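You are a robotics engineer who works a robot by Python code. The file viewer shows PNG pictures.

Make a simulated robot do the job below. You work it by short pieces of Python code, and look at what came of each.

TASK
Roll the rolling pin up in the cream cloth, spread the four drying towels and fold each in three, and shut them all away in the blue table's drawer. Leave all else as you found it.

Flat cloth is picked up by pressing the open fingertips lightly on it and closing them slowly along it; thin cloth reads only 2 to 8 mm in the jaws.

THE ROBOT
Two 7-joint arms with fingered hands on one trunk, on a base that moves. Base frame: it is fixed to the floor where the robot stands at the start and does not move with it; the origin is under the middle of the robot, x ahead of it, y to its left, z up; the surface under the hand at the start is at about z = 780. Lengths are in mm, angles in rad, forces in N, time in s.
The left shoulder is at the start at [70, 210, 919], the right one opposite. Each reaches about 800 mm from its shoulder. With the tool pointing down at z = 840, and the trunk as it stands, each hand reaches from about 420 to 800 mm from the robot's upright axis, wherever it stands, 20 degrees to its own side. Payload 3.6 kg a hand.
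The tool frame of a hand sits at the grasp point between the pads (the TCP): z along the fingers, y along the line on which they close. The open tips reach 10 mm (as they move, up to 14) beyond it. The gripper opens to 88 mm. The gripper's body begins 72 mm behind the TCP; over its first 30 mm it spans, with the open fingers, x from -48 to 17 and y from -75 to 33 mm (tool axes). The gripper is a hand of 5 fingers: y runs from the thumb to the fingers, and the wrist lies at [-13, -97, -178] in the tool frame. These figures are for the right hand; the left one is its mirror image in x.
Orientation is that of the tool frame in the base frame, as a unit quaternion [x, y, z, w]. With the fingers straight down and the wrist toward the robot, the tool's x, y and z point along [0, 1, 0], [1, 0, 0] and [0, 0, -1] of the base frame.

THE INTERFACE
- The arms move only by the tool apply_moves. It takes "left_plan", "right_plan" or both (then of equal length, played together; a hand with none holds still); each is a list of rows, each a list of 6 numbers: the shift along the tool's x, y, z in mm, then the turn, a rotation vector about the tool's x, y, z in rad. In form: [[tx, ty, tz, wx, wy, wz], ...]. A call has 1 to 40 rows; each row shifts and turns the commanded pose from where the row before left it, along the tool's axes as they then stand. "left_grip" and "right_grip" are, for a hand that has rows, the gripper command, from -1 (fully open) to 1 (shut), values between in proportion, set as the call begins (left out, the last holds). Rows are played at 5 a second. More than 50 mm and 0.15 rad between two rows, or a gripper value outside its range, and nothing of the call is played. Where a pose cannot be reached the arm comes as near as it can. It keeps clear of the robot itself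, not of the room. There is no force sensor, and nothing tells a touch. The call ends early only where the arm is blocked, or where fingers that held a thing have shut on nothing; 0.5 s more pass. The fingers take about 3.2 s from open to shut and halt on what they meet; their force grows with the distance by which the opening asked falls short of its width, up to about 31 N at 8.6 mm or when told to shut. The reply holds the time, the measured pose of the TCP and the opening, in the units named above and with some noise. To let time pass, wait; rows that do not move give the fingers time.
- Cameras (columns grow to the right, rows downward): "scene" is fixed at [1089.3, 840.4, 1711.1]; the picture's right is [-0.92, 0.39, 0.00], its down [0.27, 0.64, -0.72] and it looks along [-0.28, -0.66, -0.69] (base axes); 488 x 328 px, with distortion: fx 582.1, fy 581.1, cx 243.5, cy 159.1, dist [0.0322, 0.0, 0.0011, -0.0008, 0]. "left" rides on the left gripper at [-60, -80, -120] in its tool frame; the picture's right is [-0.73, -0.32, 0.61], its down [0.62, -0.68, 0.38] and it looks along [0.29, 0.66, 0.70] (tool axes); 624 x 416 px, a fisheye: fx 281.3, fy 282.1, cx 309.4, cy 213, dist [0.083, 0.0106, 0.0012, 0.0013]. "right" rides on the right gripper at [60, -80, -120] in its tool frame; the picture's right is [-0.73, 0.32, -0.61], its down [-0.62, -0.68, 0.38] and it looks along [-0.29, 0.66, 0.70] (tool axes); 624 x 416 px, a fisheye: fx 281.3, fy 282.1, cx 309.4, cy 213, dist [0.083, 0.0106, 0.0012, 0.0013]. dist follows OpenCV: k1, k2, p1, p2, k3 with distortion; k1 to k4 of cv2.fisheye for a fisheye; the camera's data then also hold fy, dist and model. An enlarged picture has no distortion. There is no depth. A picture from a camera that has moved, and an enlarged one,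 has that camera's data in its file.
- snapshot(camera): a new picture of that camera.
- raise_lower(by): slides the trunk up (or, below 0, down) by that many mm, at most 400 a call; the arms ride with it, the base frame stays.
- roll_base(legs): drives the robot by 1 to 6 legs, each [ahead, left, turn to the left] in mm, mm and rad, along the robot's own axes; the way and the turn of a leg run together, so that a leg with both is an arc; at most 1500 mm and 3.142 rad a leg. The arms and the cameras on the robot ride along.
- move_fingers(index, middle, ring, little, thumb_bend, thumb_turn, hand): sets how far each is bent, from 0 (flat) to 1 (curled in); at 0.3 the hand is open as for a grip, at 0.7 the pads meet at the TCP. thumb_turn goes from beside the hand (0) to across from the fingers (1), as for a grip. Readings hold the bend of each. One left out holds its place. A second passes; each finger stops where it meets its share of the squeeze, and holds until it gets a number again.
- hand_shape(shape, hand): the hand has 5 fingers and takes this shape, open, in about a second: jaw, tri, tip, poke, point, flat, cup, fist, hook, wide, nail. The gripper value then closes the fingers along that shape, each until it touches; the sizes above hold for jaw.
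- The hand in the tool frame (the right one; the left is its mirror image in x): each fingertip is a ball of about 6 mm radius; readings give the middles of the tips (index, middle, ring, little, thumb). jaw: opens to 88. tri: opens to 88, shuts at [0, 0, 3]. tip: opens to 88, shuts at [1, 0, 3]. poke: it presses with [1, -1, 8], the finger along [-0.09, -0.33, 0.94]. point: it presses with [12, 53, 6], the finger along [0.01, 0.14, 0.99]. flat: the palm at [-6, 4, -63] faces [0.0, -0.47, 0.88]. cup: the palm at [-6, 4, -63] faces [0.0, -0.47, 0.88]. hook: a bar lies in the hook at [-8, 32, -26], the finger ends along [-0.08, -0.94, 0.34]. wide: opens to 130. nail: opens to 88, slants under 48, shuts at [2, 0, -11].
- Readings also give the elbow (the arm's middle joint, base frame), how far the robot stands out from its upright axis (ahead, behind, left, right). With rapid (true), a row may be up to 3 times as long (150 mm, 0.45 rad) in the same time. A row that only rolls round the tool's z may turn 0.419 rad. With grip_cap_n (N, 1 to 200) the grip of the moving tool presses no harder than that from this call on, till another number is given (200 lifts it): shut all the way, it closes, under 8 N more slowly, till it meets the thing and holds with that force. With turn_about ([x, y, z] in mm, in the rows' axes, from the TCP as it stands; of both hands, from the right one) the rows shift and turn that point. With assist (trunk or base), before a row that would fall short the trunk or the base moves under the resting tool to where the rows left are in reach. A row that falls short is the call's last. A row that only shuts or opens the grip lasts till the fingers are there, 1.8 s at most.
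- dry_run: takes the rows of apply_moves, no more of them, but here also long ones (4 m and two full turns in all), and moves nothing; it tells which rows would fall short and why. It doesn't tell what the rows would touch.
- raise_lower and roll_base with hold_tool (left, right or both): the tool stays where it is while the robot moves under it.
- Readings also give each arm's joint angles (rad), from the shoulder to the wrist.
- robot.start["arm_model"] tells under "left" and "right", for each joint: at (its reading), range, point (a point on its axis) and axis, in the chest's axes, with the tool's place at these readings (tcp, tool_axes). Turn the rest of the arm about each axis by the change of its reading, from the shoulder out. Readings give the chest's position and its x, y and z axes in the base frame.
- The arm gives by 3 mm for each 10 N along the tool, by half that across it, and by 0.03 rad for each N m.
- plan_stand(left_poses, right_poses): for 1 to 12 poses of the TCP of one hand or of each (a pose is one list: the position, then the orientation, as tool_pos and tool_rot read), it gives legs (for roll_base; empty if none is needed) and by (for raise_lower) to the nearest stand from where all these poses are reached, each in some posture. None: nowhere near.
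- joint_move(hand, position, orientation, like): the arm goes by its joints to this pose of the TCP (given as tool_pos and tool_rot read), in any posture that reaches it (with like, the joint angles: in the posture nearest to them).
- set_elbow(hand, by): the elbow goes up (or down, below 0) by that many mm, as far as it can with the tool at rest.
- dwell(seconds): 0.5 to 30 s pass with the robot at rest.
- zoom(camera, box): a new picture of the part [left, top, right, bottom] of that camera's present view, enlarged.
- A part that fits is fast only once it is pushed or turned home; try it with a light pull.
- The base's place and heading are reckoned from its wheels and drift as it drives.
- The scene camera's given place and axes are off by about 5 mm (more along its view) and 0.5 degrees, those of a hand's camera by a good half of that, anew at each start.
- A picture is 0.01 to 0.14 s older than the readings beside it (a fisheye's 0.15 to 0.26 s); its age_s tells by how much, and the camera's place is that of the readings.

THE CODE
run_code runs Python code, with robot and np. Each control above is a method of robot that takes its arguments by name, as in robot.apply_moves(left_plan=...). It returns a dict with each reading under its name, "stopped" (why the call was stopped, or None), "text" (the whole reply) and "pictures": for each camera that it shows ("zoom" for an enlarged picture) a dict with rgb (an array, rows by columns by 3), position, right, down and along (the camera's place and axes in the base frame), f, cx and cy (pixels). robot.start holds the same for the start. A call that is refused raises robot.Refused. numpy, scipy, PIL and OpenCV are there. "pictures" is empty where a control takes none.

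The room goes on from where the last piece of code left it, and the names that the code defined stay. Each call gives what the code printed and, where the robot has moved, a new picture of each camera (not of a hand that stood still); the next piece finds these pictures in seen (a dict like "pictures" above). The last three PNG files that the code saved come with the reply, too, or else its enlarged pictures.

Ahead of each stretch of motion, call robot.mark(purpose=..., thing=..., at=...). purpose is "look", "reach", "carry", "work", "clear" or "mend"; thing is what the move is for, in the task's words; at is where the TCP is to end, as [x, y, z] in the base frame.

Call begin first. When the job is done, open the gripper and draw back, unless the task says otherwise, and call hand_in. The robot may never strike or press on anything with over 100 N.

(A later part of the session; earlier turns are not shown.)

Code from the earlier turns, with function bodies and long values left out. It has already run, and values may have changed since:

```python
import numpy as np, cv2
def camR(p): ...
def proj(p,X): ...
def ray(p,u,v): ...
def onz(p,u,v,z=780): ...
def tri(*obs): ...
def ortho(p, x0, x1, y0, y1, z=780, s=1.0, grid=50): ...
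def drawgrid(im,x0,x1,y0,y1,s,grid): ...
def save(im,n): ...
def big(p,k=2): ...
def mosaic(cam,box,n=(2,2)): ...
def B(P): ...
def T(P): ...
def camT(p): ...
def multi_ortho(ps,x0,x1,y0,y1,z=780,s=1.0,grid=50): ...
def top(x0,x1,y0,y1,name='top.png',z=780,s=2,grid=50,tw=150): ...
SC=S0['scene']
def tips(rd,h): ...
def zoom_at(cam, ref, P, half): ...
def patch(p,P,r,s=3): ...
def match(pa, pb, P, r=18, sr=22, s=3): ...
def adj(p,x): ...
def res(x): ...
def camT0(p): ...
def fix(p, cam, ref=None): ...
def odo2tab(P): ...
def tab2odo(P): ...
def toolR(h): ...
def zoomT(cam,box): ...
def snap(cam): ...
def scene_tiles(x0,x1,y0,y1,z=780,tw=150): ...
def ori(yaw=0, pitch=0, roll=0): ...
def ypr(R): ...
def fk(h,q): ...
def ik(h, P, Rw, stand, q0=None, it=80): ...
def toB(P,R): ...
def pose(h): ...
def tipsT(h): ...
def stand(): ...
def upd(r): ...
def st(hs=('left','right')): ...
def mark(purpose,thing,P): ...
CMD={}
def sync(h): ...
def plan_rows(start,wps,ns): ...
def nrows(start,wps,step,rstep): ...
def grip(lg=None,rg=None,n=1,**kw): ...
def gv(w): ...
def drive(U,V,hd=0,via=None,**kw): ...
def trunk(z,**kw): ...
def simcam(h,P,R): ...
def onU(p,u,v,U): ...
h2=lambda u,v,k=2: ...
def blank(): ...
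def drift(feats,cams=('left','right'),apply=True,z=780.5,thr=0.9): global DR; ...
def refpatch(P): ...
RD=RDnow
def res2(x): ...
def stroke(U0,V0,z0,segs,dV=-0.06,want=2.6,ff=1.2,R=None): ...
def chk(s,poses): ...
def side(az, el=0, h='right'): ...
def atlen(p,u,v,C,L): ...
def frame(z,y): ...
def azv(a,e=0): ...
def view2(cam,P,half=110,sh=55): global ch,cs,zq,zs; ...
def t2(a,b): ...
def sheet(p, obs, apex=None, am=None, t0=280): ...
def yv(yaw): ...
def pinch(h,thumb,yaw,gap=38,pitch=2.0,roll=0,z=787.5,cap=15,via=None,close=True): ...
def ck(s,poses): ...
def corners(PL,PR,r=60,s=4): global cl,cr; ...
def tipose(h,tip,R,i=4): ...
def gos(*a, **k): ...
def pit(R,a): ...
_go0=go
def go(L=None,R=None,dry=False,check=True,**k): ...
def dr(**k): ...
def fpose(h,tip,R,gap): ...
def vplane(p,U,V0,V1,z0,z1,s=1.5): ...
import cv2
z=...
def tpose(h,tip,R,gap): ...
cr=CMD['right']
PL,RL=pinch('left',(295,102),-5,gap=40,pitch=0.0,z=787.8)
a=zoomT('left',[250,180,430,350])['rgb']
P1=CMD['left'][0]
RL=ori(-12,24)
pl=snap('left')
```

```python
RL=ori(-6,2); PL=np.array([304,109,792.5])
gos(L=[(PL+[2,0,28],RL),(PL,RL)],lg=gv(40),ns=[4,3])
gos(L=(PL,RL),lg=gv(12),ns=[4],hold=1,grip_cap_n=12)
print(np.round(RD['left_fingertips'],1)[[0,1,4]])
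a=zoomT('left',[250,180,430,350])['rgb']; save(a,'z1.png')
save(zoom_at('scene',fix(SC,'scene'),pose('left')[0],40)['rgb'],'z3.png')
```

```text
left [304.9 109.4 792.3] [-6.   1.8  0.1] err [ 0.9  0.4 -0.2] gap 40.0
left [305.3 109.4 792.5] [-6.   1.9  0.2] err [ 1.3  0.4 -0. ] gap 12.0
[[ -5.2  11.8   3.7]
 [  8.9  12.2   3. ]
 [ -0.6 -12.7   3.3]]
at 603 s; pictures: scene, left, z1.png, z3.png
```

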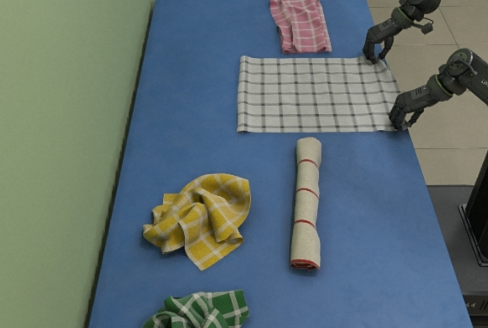

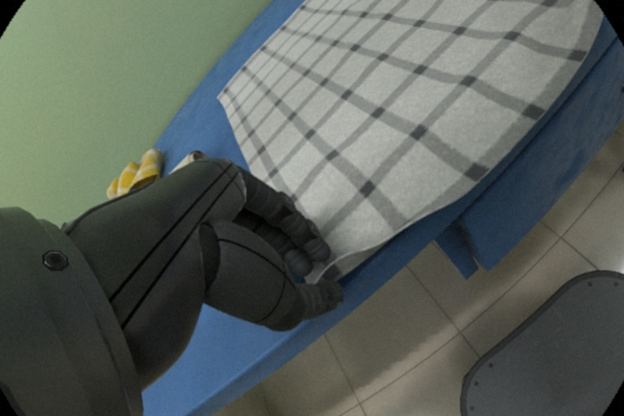

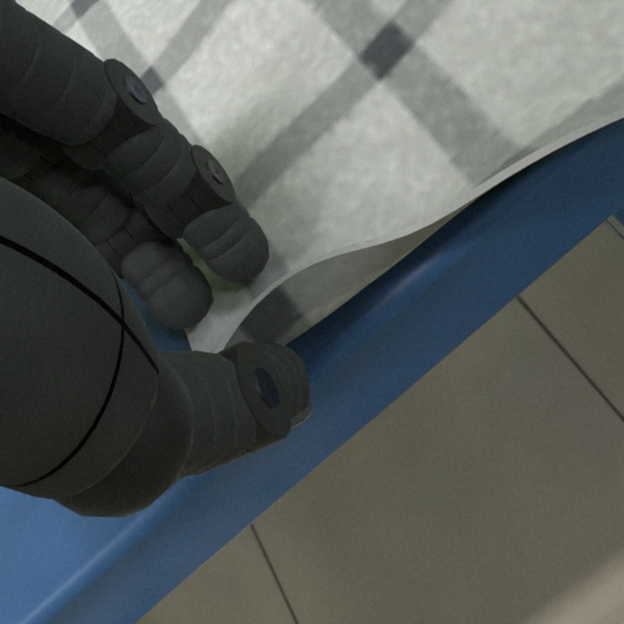

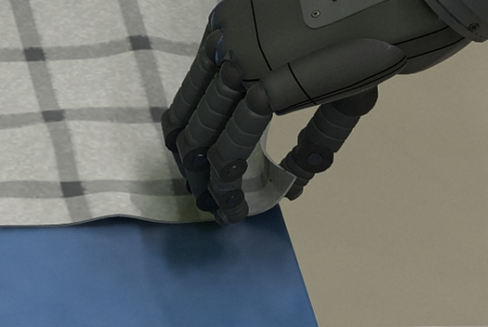

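```python
try: grip(lg=1,n=3,grip_cap_n=12)
except Exception as e: print(e)
mark('work','grey drying towel',[576,110,1060])
RL=ori(-12,3); RR=ori(12,3)
gos(L=[([312,109,815],ori(-8,2)),([365,110,860],RL)],R=[([333,-163,805],ori(8,2)),([365,-165,835],RR)],ns=[2,3])
print(RD['left_finger_gap'],RD['right_finger_gap'])
L_=[([576,110,1060],RL),([640,110,1005],RL),([725,110,915],ori(-10,10))]; R_=[([576,-165,1028],RR),([640,-165,973],RR),([725,-165,883],ori(10,10))]
print(dr(L=L_,R=R_))
```

```text
gaps 0.0 1.8
left [366.3 110.  860.5] [-11.9   2.8   0.1] err [ 1.3 -0.   0.5] gap 0.0
right [ 365.  -165.2  835.5] [11.7  3.1 -0.2] err [-0.  -0.2  0.5] gap 0.7
0.0 0.7
every row is in reach
at 607 s; pictures: scene, right, left
```

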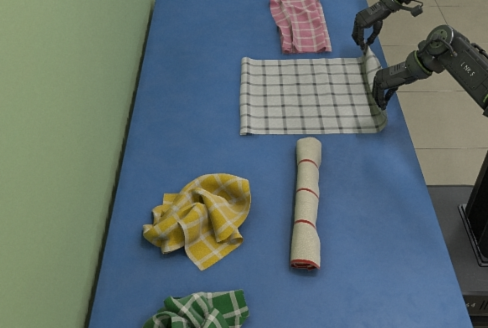

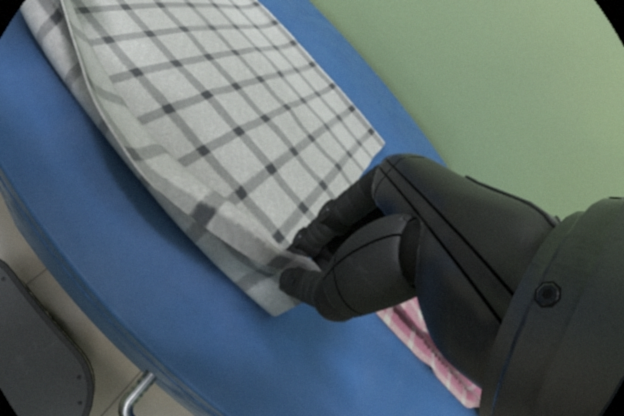

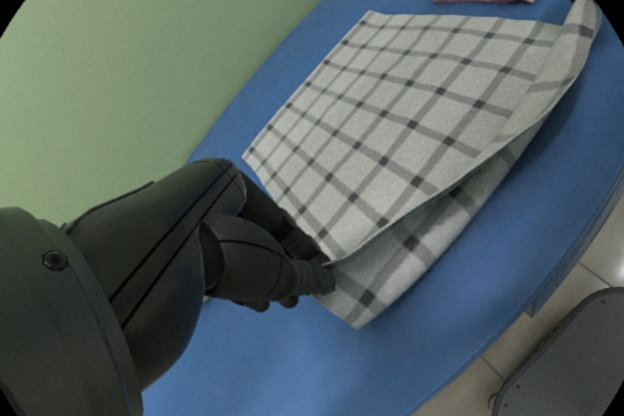

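```python
gos(L=[([555,110,1045],RL)],R=[([555,-165,1013],RR)],ns=[8])
top(450,800,-230,230,'g_top.png',z=782,s=2,grid=50,tw=110)
print(np.round(RD['left_fingertips'],1))
```

```text
left [ 556.6  108.8 1044.9] [-11.9   2.6   0.2] err [ 1.6 -1.2 -0.1] gap 0.0
right [ 554.6 -165.9 1014.6] [11.7  3.3 -0.1] err [-0.4 -0.9  1.6] gap 0.7
[[ -1.9   5.3   3.9]
 [ 10.8  -0.1   4.4]
 [ 23.1  -1.6  -0.8]
 [ 36.2   0.2 -10.2]
 [  1.   -3.7   4.3]]
at 610 s; pictures: scene, right, left, g_top.png
```

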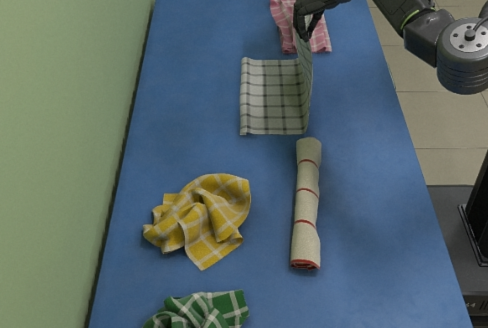

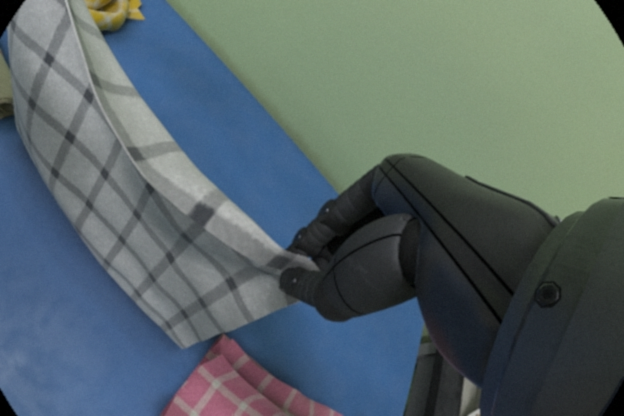

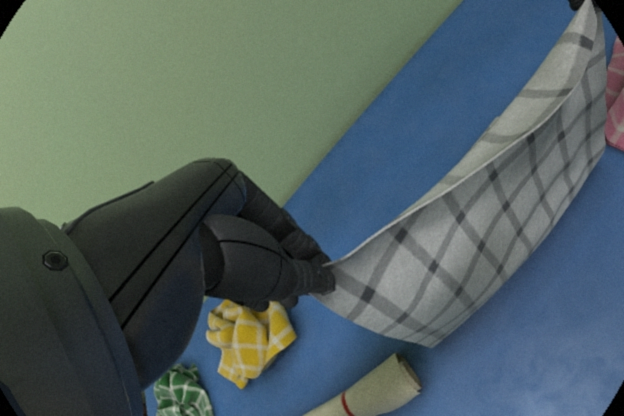

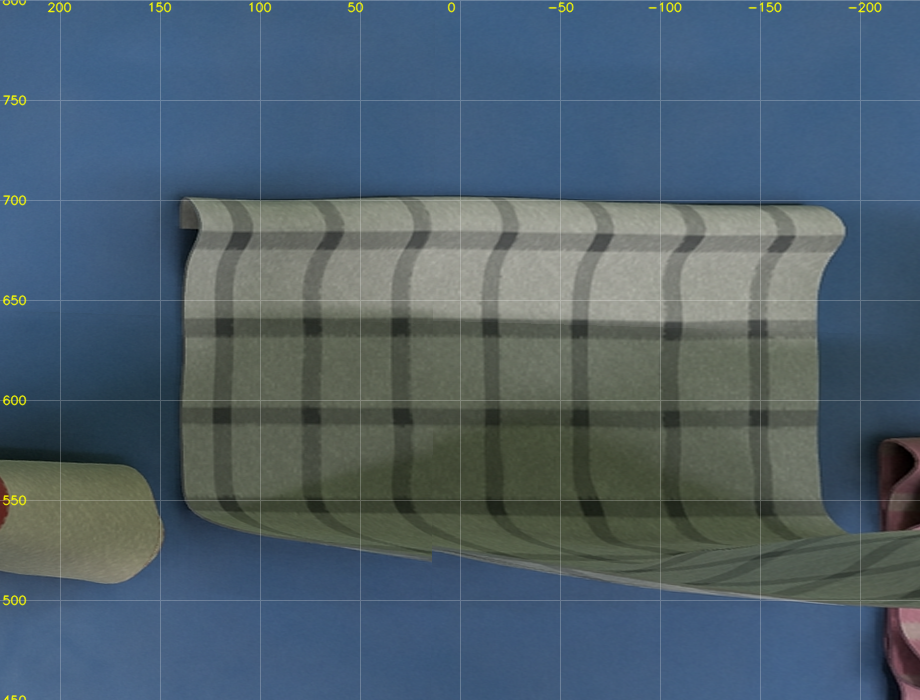

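```python
mark('work','grey drying towel',[709,116,936])
RL=ori(-10,8); RR=ori(10,8)
gos(L=[([574,115,1063],RL),([709,116,935],RL)],R=[([574,-163,1033],RR),([709,-163,905],RR)],ns=[2,8])
top(450,800,-230,230,'g_top.png',z=784,s=2.5,grid=50,tw=90)
pl=snap('left'); pr=snap('right')
```

```text
left [710.2 116.4 934.6] [-10.1   7.9   0.1] err [ 1.2  0.4 -0.4] gap 0.0
right [ 708.8 -164.3  906.3] [ 9.7  8.3 -0.1] err [-0.2 -1.3  1.3] gap 0.7
at 613 s; pictures: scene, right, left, g_top.png
```

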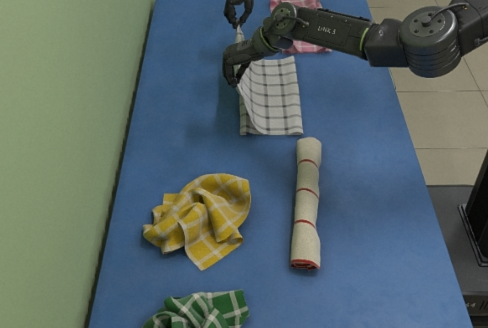

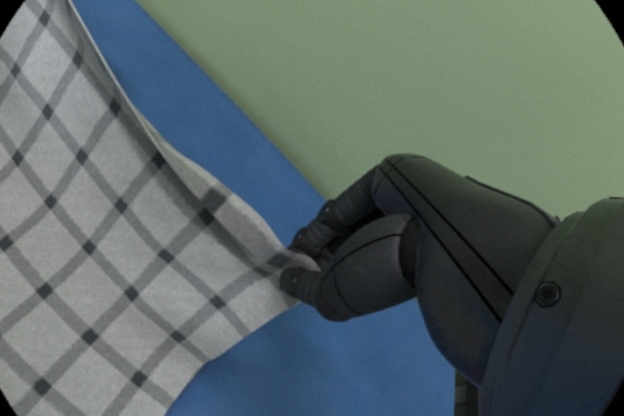

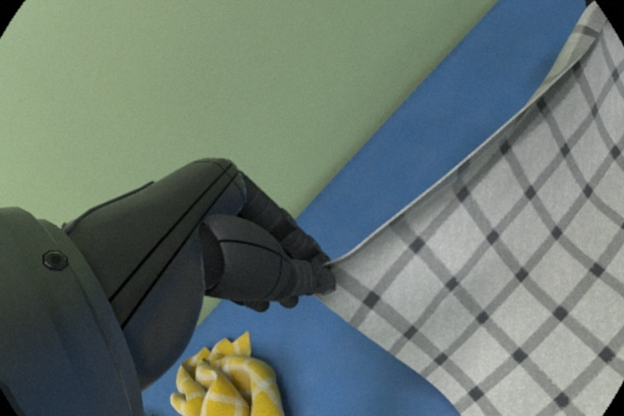

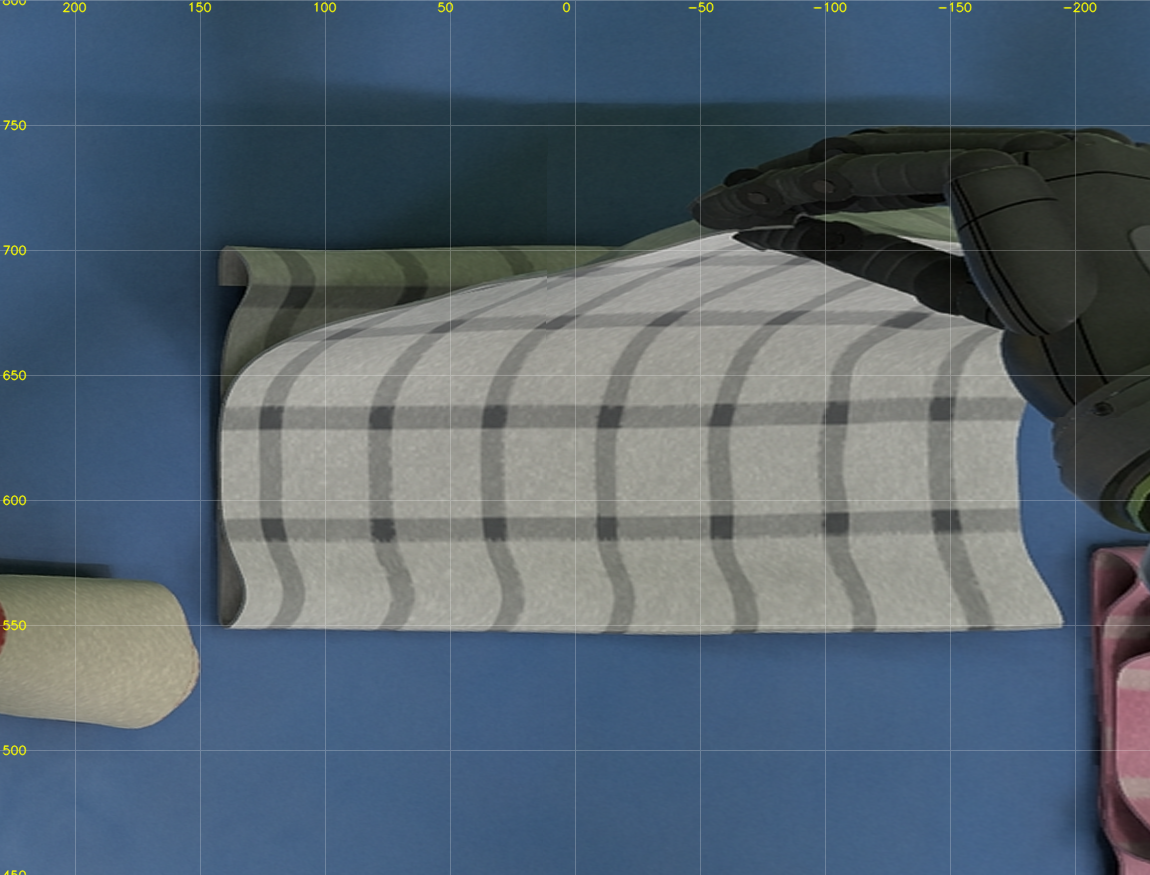

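```python
a=zoomT('left',[270,190,470,390]); b=zoomT('right',[154,170,354,370]); save(np.hstack([a['rgb'],b['rgb']]),'z1.png')
save(np.hstack([vplane(pl,700,-220,170,780,980,2),vplane(pr,700,-220,170,780,980,2)]),'v1.png')
```

```text
at 613 s; pictures: z1.png, v1.png
```

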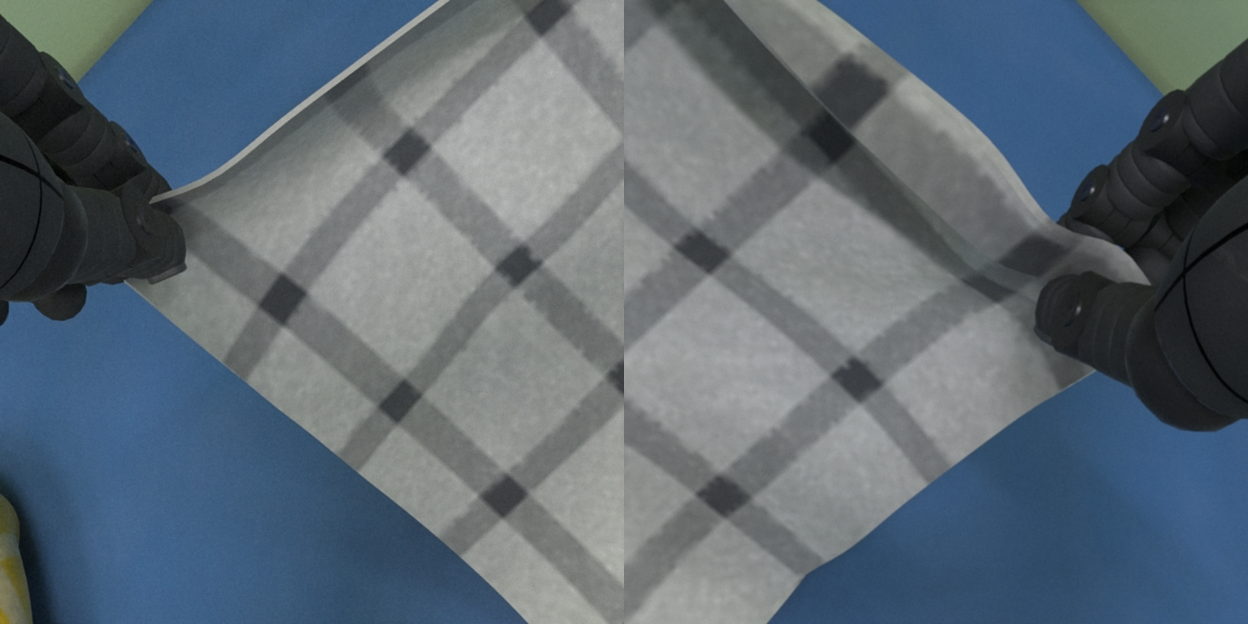

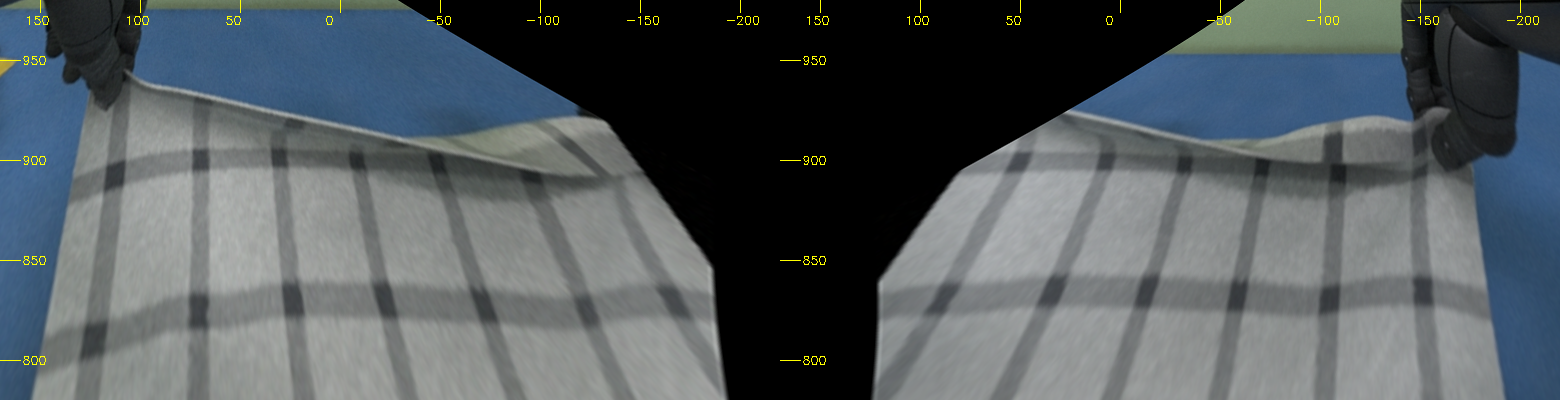

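```python
import inspect
st()
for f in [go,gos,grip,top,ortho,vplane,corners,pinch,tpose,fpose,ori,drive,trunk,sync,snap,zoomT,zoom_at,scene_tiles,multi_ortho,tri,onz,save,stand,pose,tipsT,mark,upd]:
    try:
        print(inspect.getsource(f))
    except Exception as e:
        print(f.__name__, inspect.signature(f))
```

```text
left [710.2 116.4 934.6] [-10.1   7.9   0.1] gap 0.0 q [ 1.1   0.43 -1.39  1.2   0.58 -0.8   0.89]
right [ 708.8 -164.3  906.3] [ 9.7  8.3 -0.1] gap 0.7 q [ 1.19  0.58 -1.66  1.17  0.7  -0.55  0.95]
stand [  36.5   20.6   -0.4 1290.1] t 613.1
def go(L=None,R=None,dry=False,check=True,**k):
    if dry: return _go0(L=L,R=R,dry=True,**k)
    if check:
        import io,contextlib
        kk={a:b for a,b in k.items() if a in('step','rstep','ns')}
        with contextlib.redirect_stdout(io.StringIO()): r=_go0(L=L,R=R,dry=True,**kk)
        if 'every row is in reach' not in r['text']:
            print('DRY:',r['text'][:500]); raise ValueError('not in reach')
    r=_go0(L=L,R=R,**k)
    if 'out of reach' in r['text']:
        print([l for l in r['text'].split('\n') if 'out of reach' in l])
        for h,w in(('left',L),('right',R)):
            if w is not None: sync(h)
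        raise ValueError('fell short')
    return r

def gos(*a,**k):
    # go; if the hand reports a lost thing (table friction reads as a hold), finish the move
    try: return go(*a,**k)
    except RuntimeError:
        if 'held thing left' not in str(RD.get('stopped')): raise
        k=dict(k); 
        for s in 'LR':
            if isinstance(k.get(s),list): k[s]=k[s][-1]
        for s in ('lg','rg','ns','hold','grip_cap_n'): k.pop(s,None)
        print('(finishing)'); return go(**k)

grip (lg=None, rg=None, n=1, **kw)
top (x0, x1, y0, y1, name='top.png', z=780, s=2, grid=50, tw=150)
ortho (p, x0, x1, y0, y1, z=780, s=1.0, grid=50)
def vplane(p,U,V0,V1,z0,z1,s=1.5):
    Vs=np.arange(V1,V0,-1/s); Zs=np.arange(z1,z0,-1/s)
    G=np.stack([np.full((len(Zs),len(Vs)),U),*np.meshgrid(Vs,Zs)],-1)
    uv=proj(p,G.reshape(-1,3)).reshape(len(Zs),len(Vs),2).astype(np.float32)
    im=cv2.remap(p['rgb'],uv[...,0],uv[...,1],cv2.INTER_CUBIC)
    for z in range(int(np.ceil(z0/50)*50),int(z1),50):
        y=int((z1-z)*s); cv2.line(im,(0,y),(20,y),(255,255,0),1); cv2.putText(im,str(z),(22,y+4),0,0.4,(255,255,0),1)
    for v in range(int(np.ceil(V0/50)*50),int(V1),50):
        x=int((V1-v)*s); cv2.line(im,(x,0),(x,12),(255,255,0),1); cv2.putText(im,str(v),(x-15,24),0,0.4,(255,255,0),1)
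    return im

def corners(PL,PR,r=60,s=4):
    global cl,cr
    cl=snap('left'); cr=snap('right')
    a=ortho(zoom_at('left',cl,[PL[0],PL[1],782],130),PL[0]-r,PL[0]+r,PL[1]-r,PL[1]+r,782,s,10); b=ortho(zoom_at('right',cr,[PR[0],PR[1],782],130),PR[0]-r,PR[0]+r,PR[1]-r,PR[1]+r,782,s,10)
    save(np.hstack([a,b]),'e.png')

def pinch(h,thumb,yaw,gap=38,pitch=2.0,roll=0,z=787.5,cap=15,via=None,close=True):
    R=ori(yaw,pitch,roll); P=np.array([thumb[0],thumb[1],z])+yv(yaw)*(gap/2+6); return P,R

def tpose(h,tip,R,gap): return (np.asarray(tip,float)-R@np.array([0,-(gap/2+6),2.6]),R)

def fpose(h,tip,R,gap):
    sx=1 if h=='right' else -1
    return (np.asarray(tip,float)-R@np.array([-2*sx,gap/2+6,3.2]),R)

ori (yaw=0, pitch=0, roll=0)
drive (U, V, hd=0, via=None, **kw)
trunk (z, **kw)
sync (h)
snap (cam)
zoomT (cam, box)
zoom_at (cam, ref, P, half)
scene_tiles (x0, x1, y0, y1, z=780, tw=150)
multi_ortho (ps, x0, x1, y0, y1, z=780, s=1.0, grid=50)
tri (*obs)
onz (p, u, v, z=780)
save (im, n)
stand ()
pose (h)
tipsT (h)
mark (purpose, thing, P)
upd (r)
at 613 s; pictures: none, as the robot has not moved
```

```python
sc=snap('scene'); cl=snap('left'); cr=snap('right')
save(np.hstack([cl['rgb'],cr['rgb']]),'a.png')
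z=zoom_at('scene',fix(SC,'scene'),[620,-20,840],260)
save(z['rgb'],'b.png')
save(cv2.resize(sc['rgb'],None,fx=2.5,fy=2.5,interpolation=cv2.INTER_CUBIC),'c.png')
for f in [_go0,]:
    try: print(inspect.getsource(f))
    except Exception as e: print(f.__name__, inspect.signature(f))
```

```text
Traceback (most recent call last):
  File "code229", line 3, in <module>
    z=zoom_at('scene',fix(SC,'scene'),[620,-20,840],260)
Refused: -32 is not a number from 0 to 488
at 613 s; pictures: a.png
```

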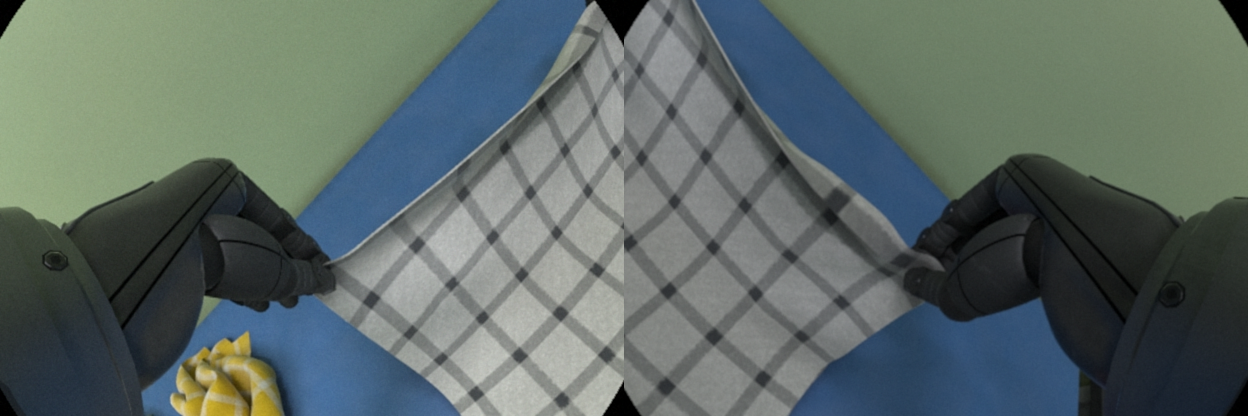

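```python
z=zoom_at('scene',fix(SC,'scene'),[620,-20,840],70)
save(z['rgb'],'b.png')
save(cv2.resize(sc['rgb'],None,fx=2.5,fy=2.5,interpolation=cv2.INTER_CUBIC),'c.png')
save(top(400,900,-560,600,s=1.2) if False else ortho(sc,300,970,-560,660,780,1.0,50),'d.png')
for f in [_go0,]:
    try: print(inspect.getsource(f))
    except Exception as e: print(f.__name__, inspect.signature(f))
```

```text
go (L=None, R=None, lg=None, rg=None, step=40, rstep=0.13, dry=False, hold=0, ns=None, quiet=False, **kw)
at 613 s; pictures: b.png, c.png, d.png
```

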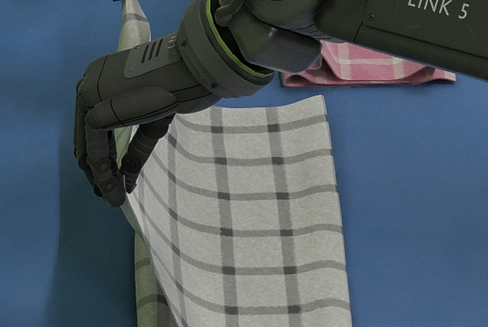

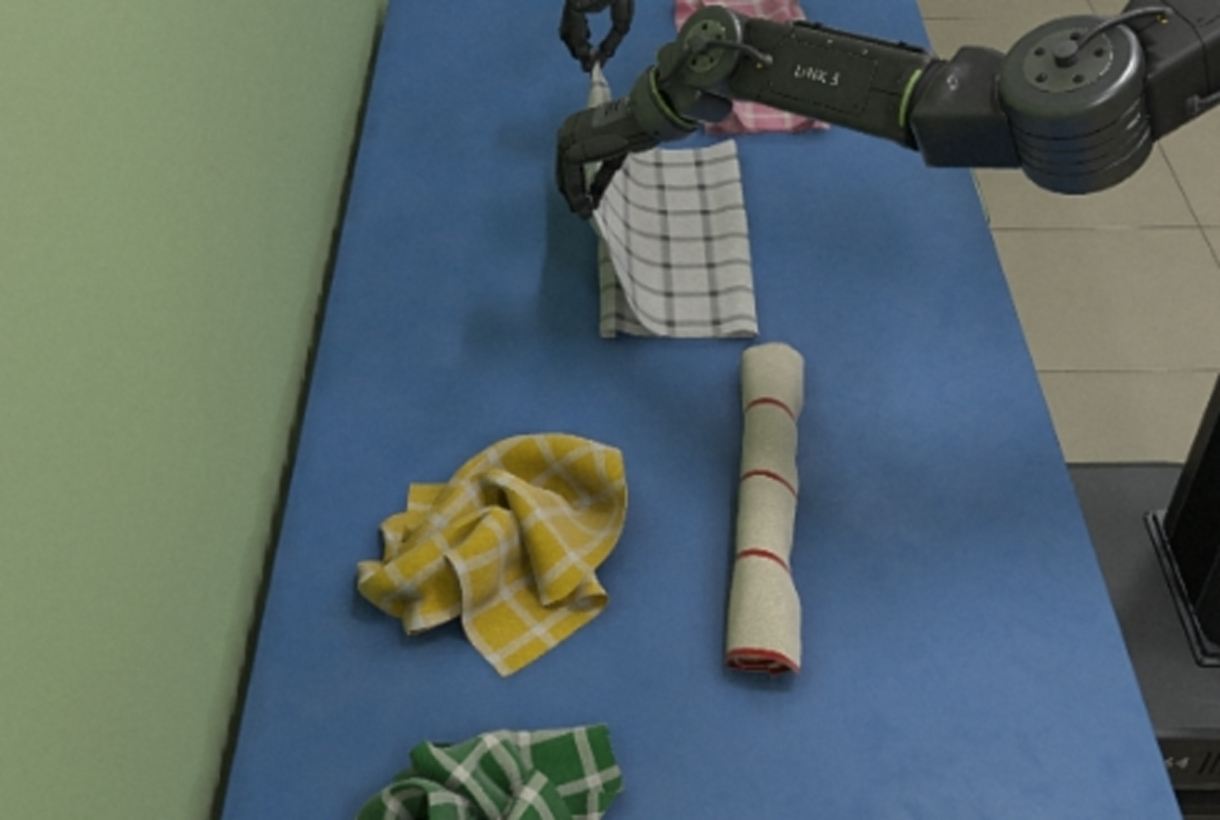

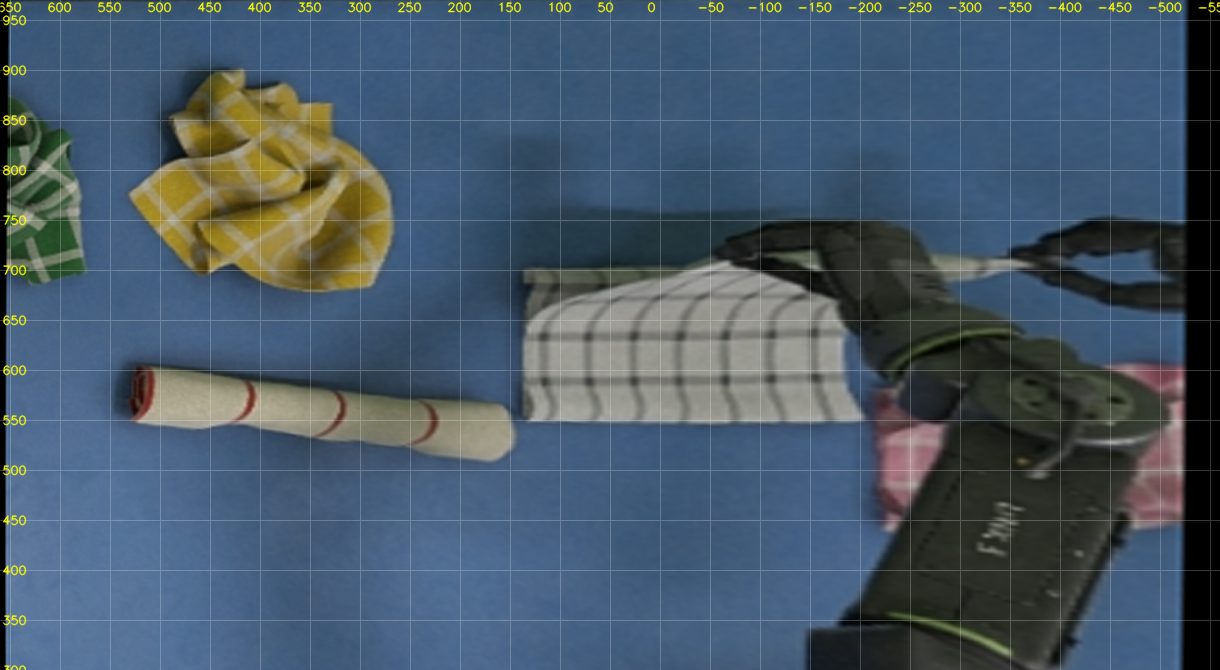

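```python
a=zoomT('left',[250,150,470,350]); b=zoomT('right',[120,120,374,350])
print(a['rgb'].shape,b['rgb'].shape)
save(a['rgb'],'a.png'); save(b['rgb'],'b.png')
z=zoom_at('scene',fix(SC,'scene'),[709,-164,890],35)
save(z['rgb'],'c.png')
```

```text
(624, 624, 3) (624, 624, 3)
at 613 s; pictures: a.png, b.png, c.png
```

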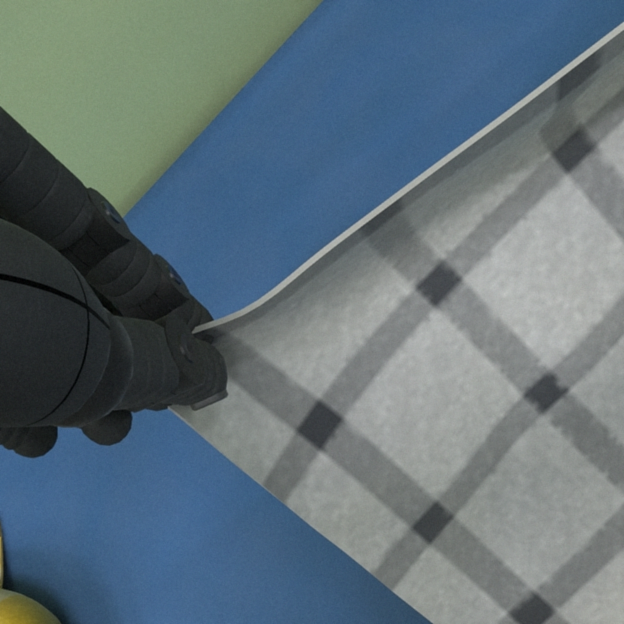

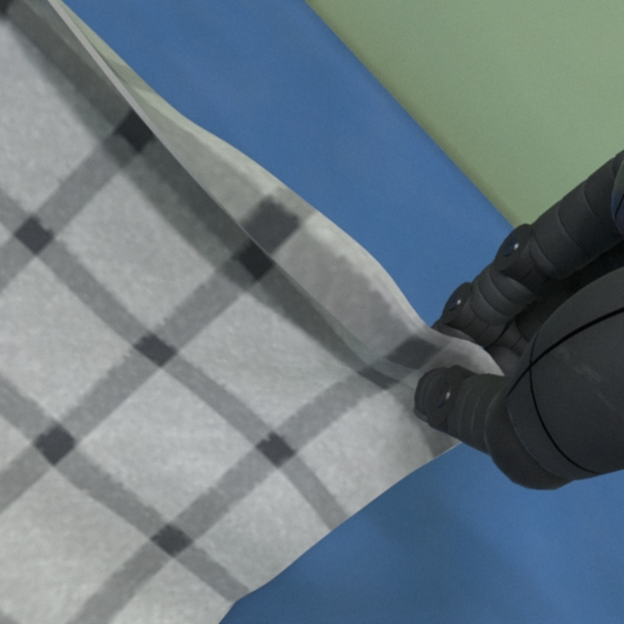

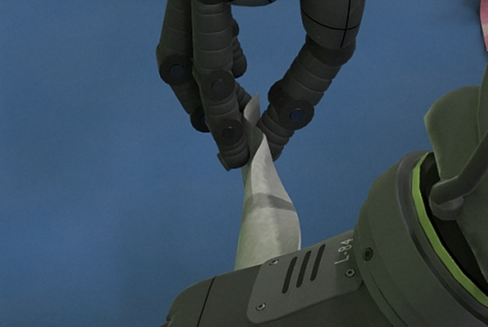

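```python
RL=ori(-10,8); RR=ori(10,8)
mark('work','grey towel: fold in three',[553,116,799])
Lp=[(706,116,914),(680,116,905),(645,116,893)]
Rp=[(705,-164,884),(680,-164,876),(652,-164,866)]
go(L=[(np.array(p,float),RL) for p in Lp],R=[(np.array(p,float),RR) for p in Rp],step=14)
st()
sc=snap('scene')
z=zoom_at('scene',fix(SC,'scene'),[640,40,810],60); save(z['rgb'],'b.png')
z2=zoom_at('scene',fix(SC,'scene'),[640,139,810],45)
save(ortho(z2,500,780,60,200,784,3,25),'c.png')
```

```text
left [646.4 115.7 892.6] [-10.1   7.9   0.1] err [ 1.4 -0.3 -0.4] gap 0.0
right [ 652.4 -165.   866.7] [ 9.7  8.3 -0.1] err [ 0.4 -1.   0.7] gap 0.7
left [646.4 115.7 892.6] [-10.1   7.9   0.1] gap 0.0 q [ 0.96  0.53 -1.4   1.45  0.37 -0.86  1.09]
right [ 652.4 -165.   866.7] [ 9.7  8.3 -0.1] gap 0.7 q [ 1.03  0.68 -1.58  1.38  0.42 -0.61  1.13]
stand [  36.5   20.6   -0.4 1290. ] t 616.0
at 616 s; pictures: scene, right, left, b.png, c.png
```

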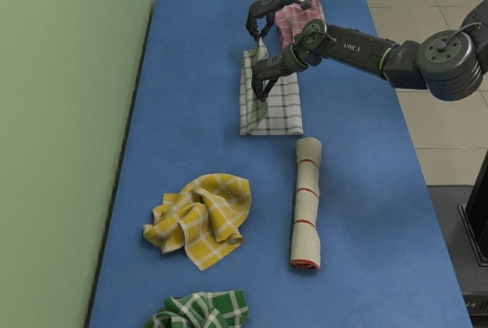

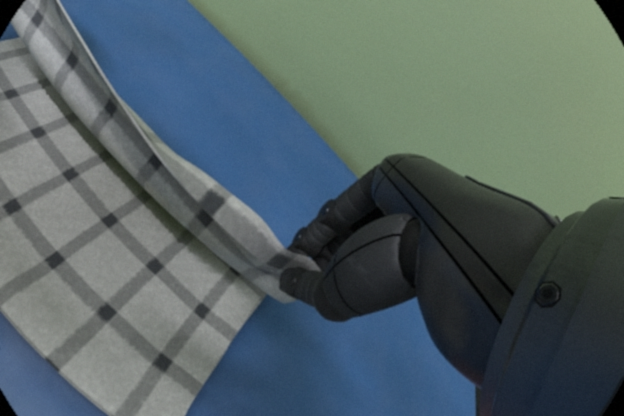

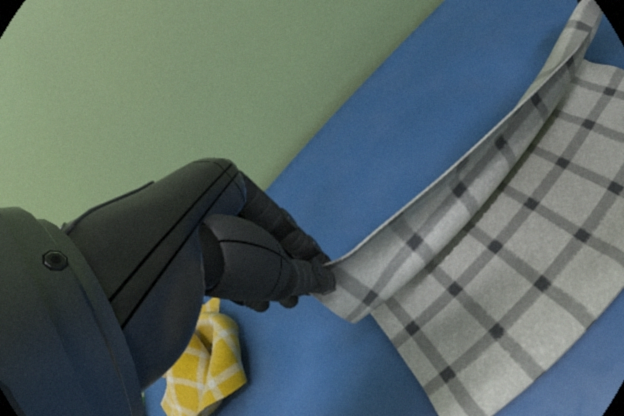

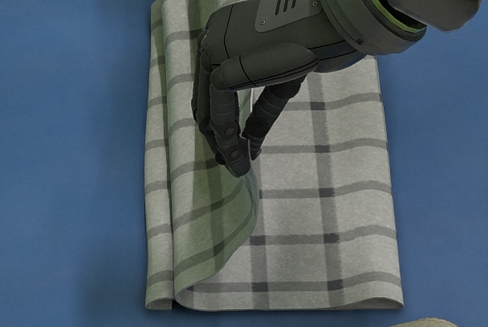

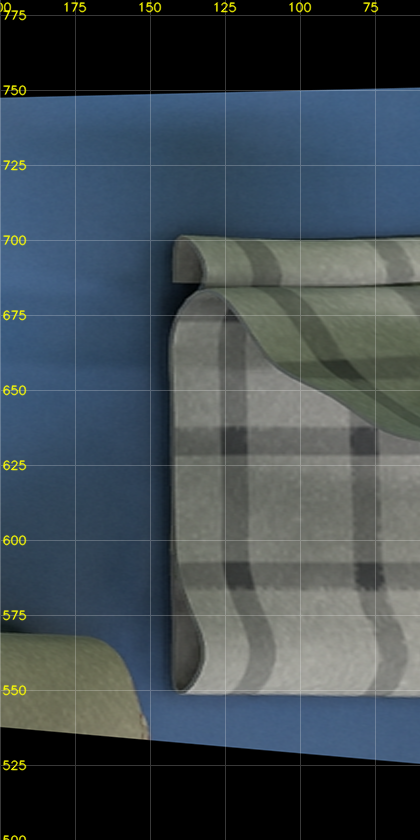

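```python
Lp=[(612,117,873),(582,118,843),(565,118,815),(561,118,800)]
Rp=[(630,-164,852),(608,-164,832),(596,-164,813),(593,-164,800)]
go(L=[(np.array(p,float),RL) for p in Lp],R=[(np.array(p,float),RR) for p in Rp],step=13)
sc=snap('scene')
z=zoom_at('scene',fix(SC,'scene'),[620,20,800],70); save(z['rgb'],'b.png')
z2=zoom_at('scene',fix(SC,'scene'),[620,139,800],45)
save(ortho(z2,500,780,60,200,784,3,25),'c.png')
```

```text
left [561.6 118.3 799.3] [-10.    7.9   0.1] err [ 0.6  0.3 -0.7] gap 0.0
right [ 593.1 -164.2  800.8] [ 9.7  8.3 -0.1] err [ 0.1 -0.2  0.8] gap 0.7
at 619 s; pictures: scene, right, left, b.png, c.png
```

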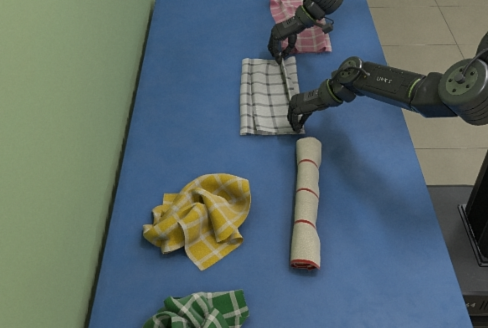

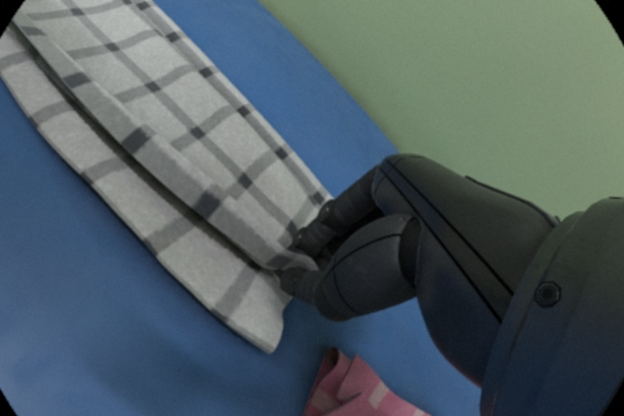

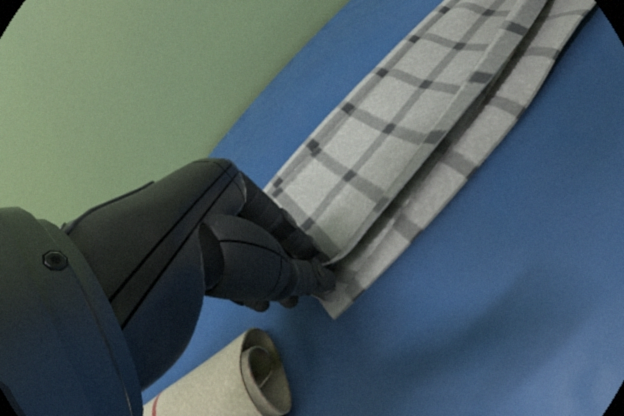

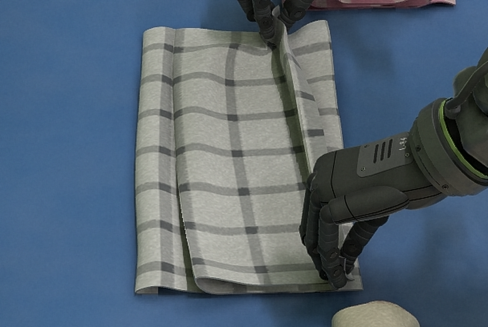

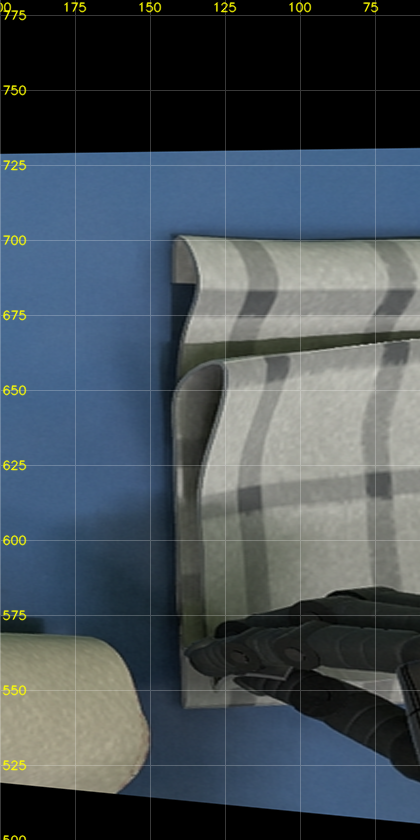

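```python
mark('clear','grey towel',[545,118,850])
go(L=[(np.array([558,118,801.]),RL)],R=[(np.array([590,-164,801.]),RR)],lg=gv(26),rg=gv(30),ns=[5] if False else None,hold=4)
go(L=[(np.array([543,118,803.]),RL),(np.array([532,118,815.]),RL),(np.array([528,120,850.]),RL)],R=[(np.array([572,-164,804.]),RR),(np.array([556,-164,816.]),RR),(np.array([548,-166,850.]),RR)],step=16)
sc=snap('scene')
z=zoom_at('scene',fix(SC,'scene'),[620,20,800],70); save(z['rgb'],'b.png')
```

```text
left [559.1 117.7 800.3] [-10.    7.9   0.1] err [ 1.1 -0.3 -0.7] gap 25.1
right [ 589.8 -164.1  801.5] [ 9.7  8.3 -0.1] err [-0.2 -0.1  0.5] gap 29.2
left [528.5 119.6 849.4] [-10.    7.9   0.1] err [ 0.5 -0.4 -0.6] gap 25.8
right [ 547.2 -166.   850.4] [ 9.7  8.3 -0.1] err [-0.8  0.   0.4] gap 29.4
at 622 s; pictures: scene, right, left, b.png
```

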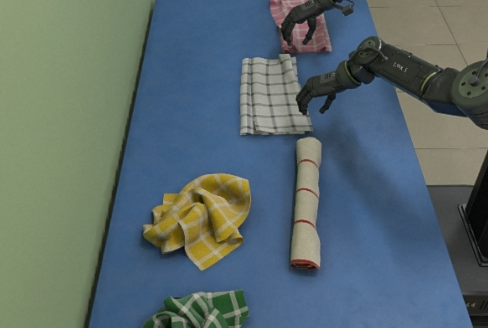

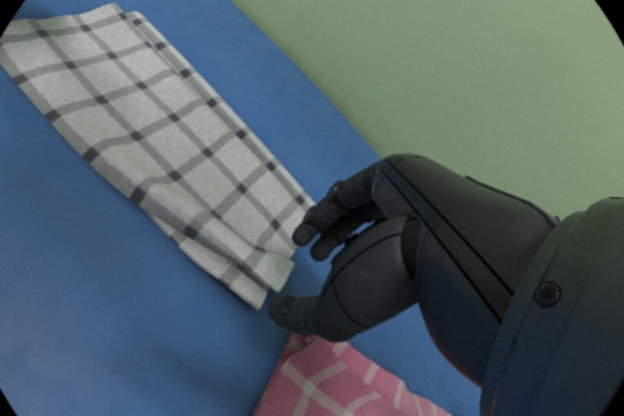

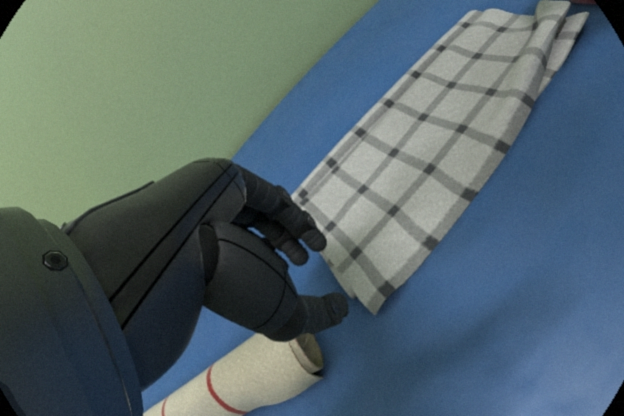

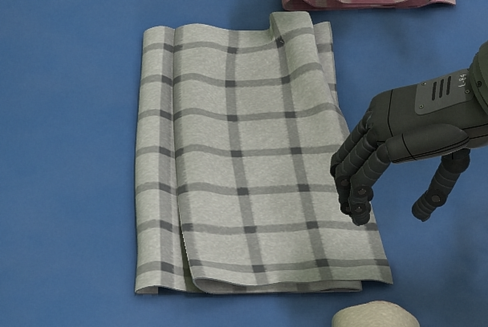

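```python
im=top(430,950,130,660,'a.png',z=782,s=2,grid=50)
z=zoom_at('scene',fix(SC,'scene'),[790,400,800],75); save(z['rgb'],'b.png')
z=zoom_at('scene',fix(SC,'scene'),[570,530,800],25); save(z['rgb'],'c.png')
```

```text
at 622 s; pictures: a.png, b.png, c.png
```

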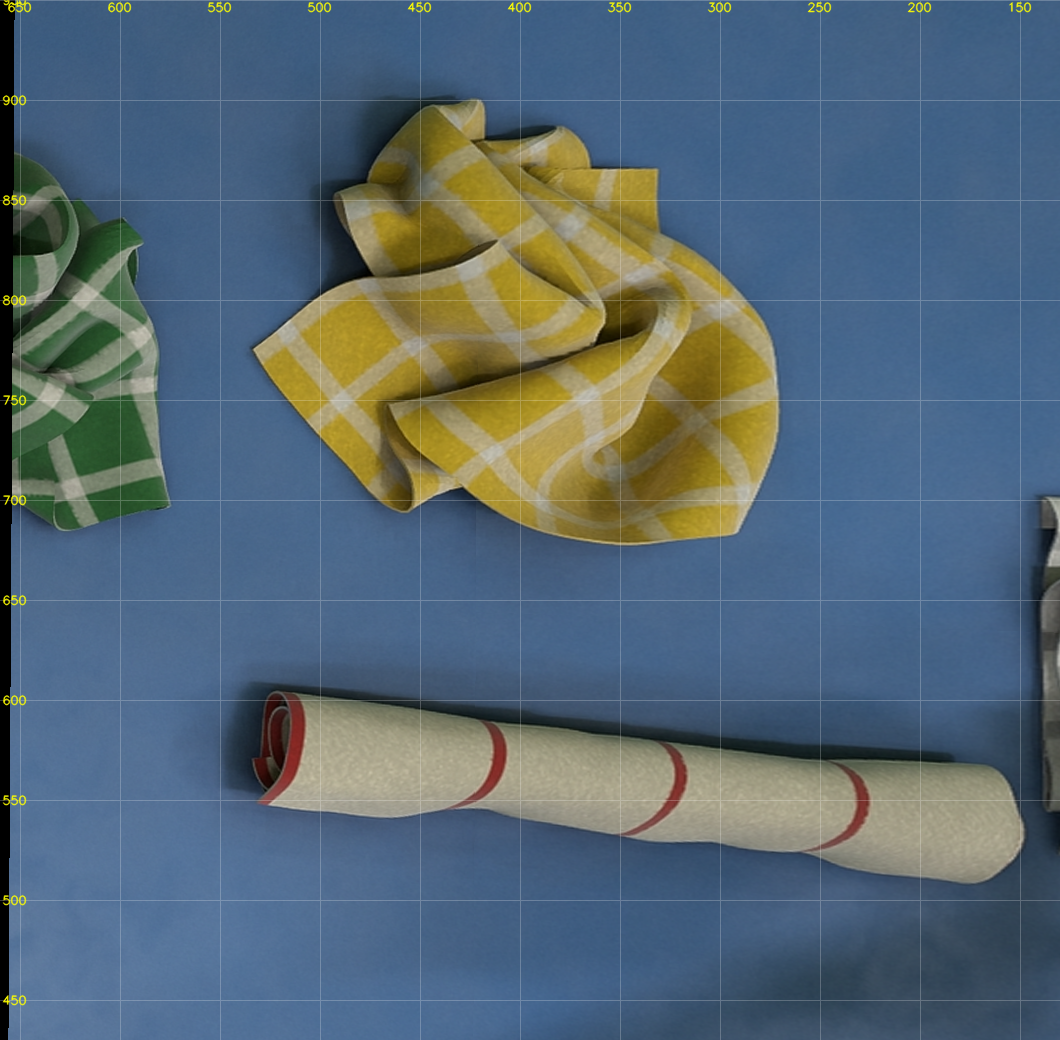

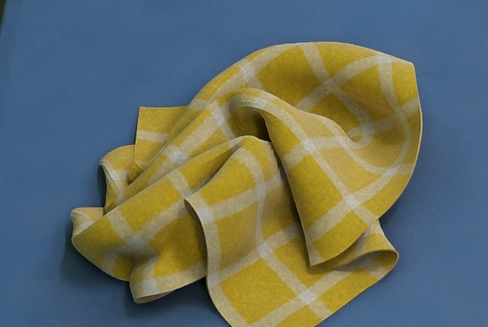

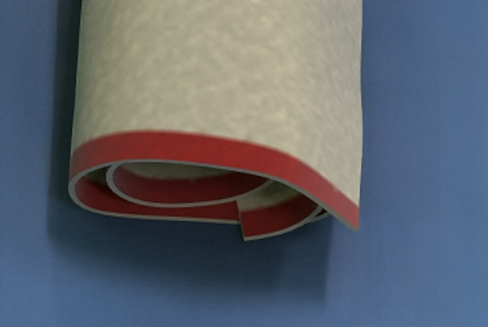

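```python
Pr=np.array([558.5,356,803.]); Rr=ori(-6,0)
mark('reach','rolled rolling pin',Pr)
go(L=[(np.array([540,200,885.]),ori(-8,4)),(np.array([556,320,885.]),Rr),(np.array([558.5,356,862.]),Rr)],
   R=[(np.array([545,-200,900.]),ori(10,5)),(np.array([540,-240,950.]),ori(10,2)),(np.array([540,-250,970.]),ori(10,0))],lg=gv(76),step=40)
cl=snap('left')
save(np.hstack([ortho(cl,470,650,250,470,805,2.5,25),ortho(snap('scene'),470,650,250,470,805,2.5,25)]),'a.png')
print(tipsT('left'))
```

```text
left [559.6 356.5 861.6] [-6.3 -0.2 -0.1] err [ 1.1  0.5 -0.4] gap 77.7
right [ 538.4 -249.4  970.8] [ 9.7  0.2 -0.1] err [-1.6  0.6  0.8] gap 29.4
[[602.686 347.245 857.547]
 [603.918 360.188 857.616]
 [605.826 374.574 861.079]
 [607.236 386.828 875.149]
 [515.267 361.859 858.765]]
at 625 s; pictures: scene, right, left, a.png
```

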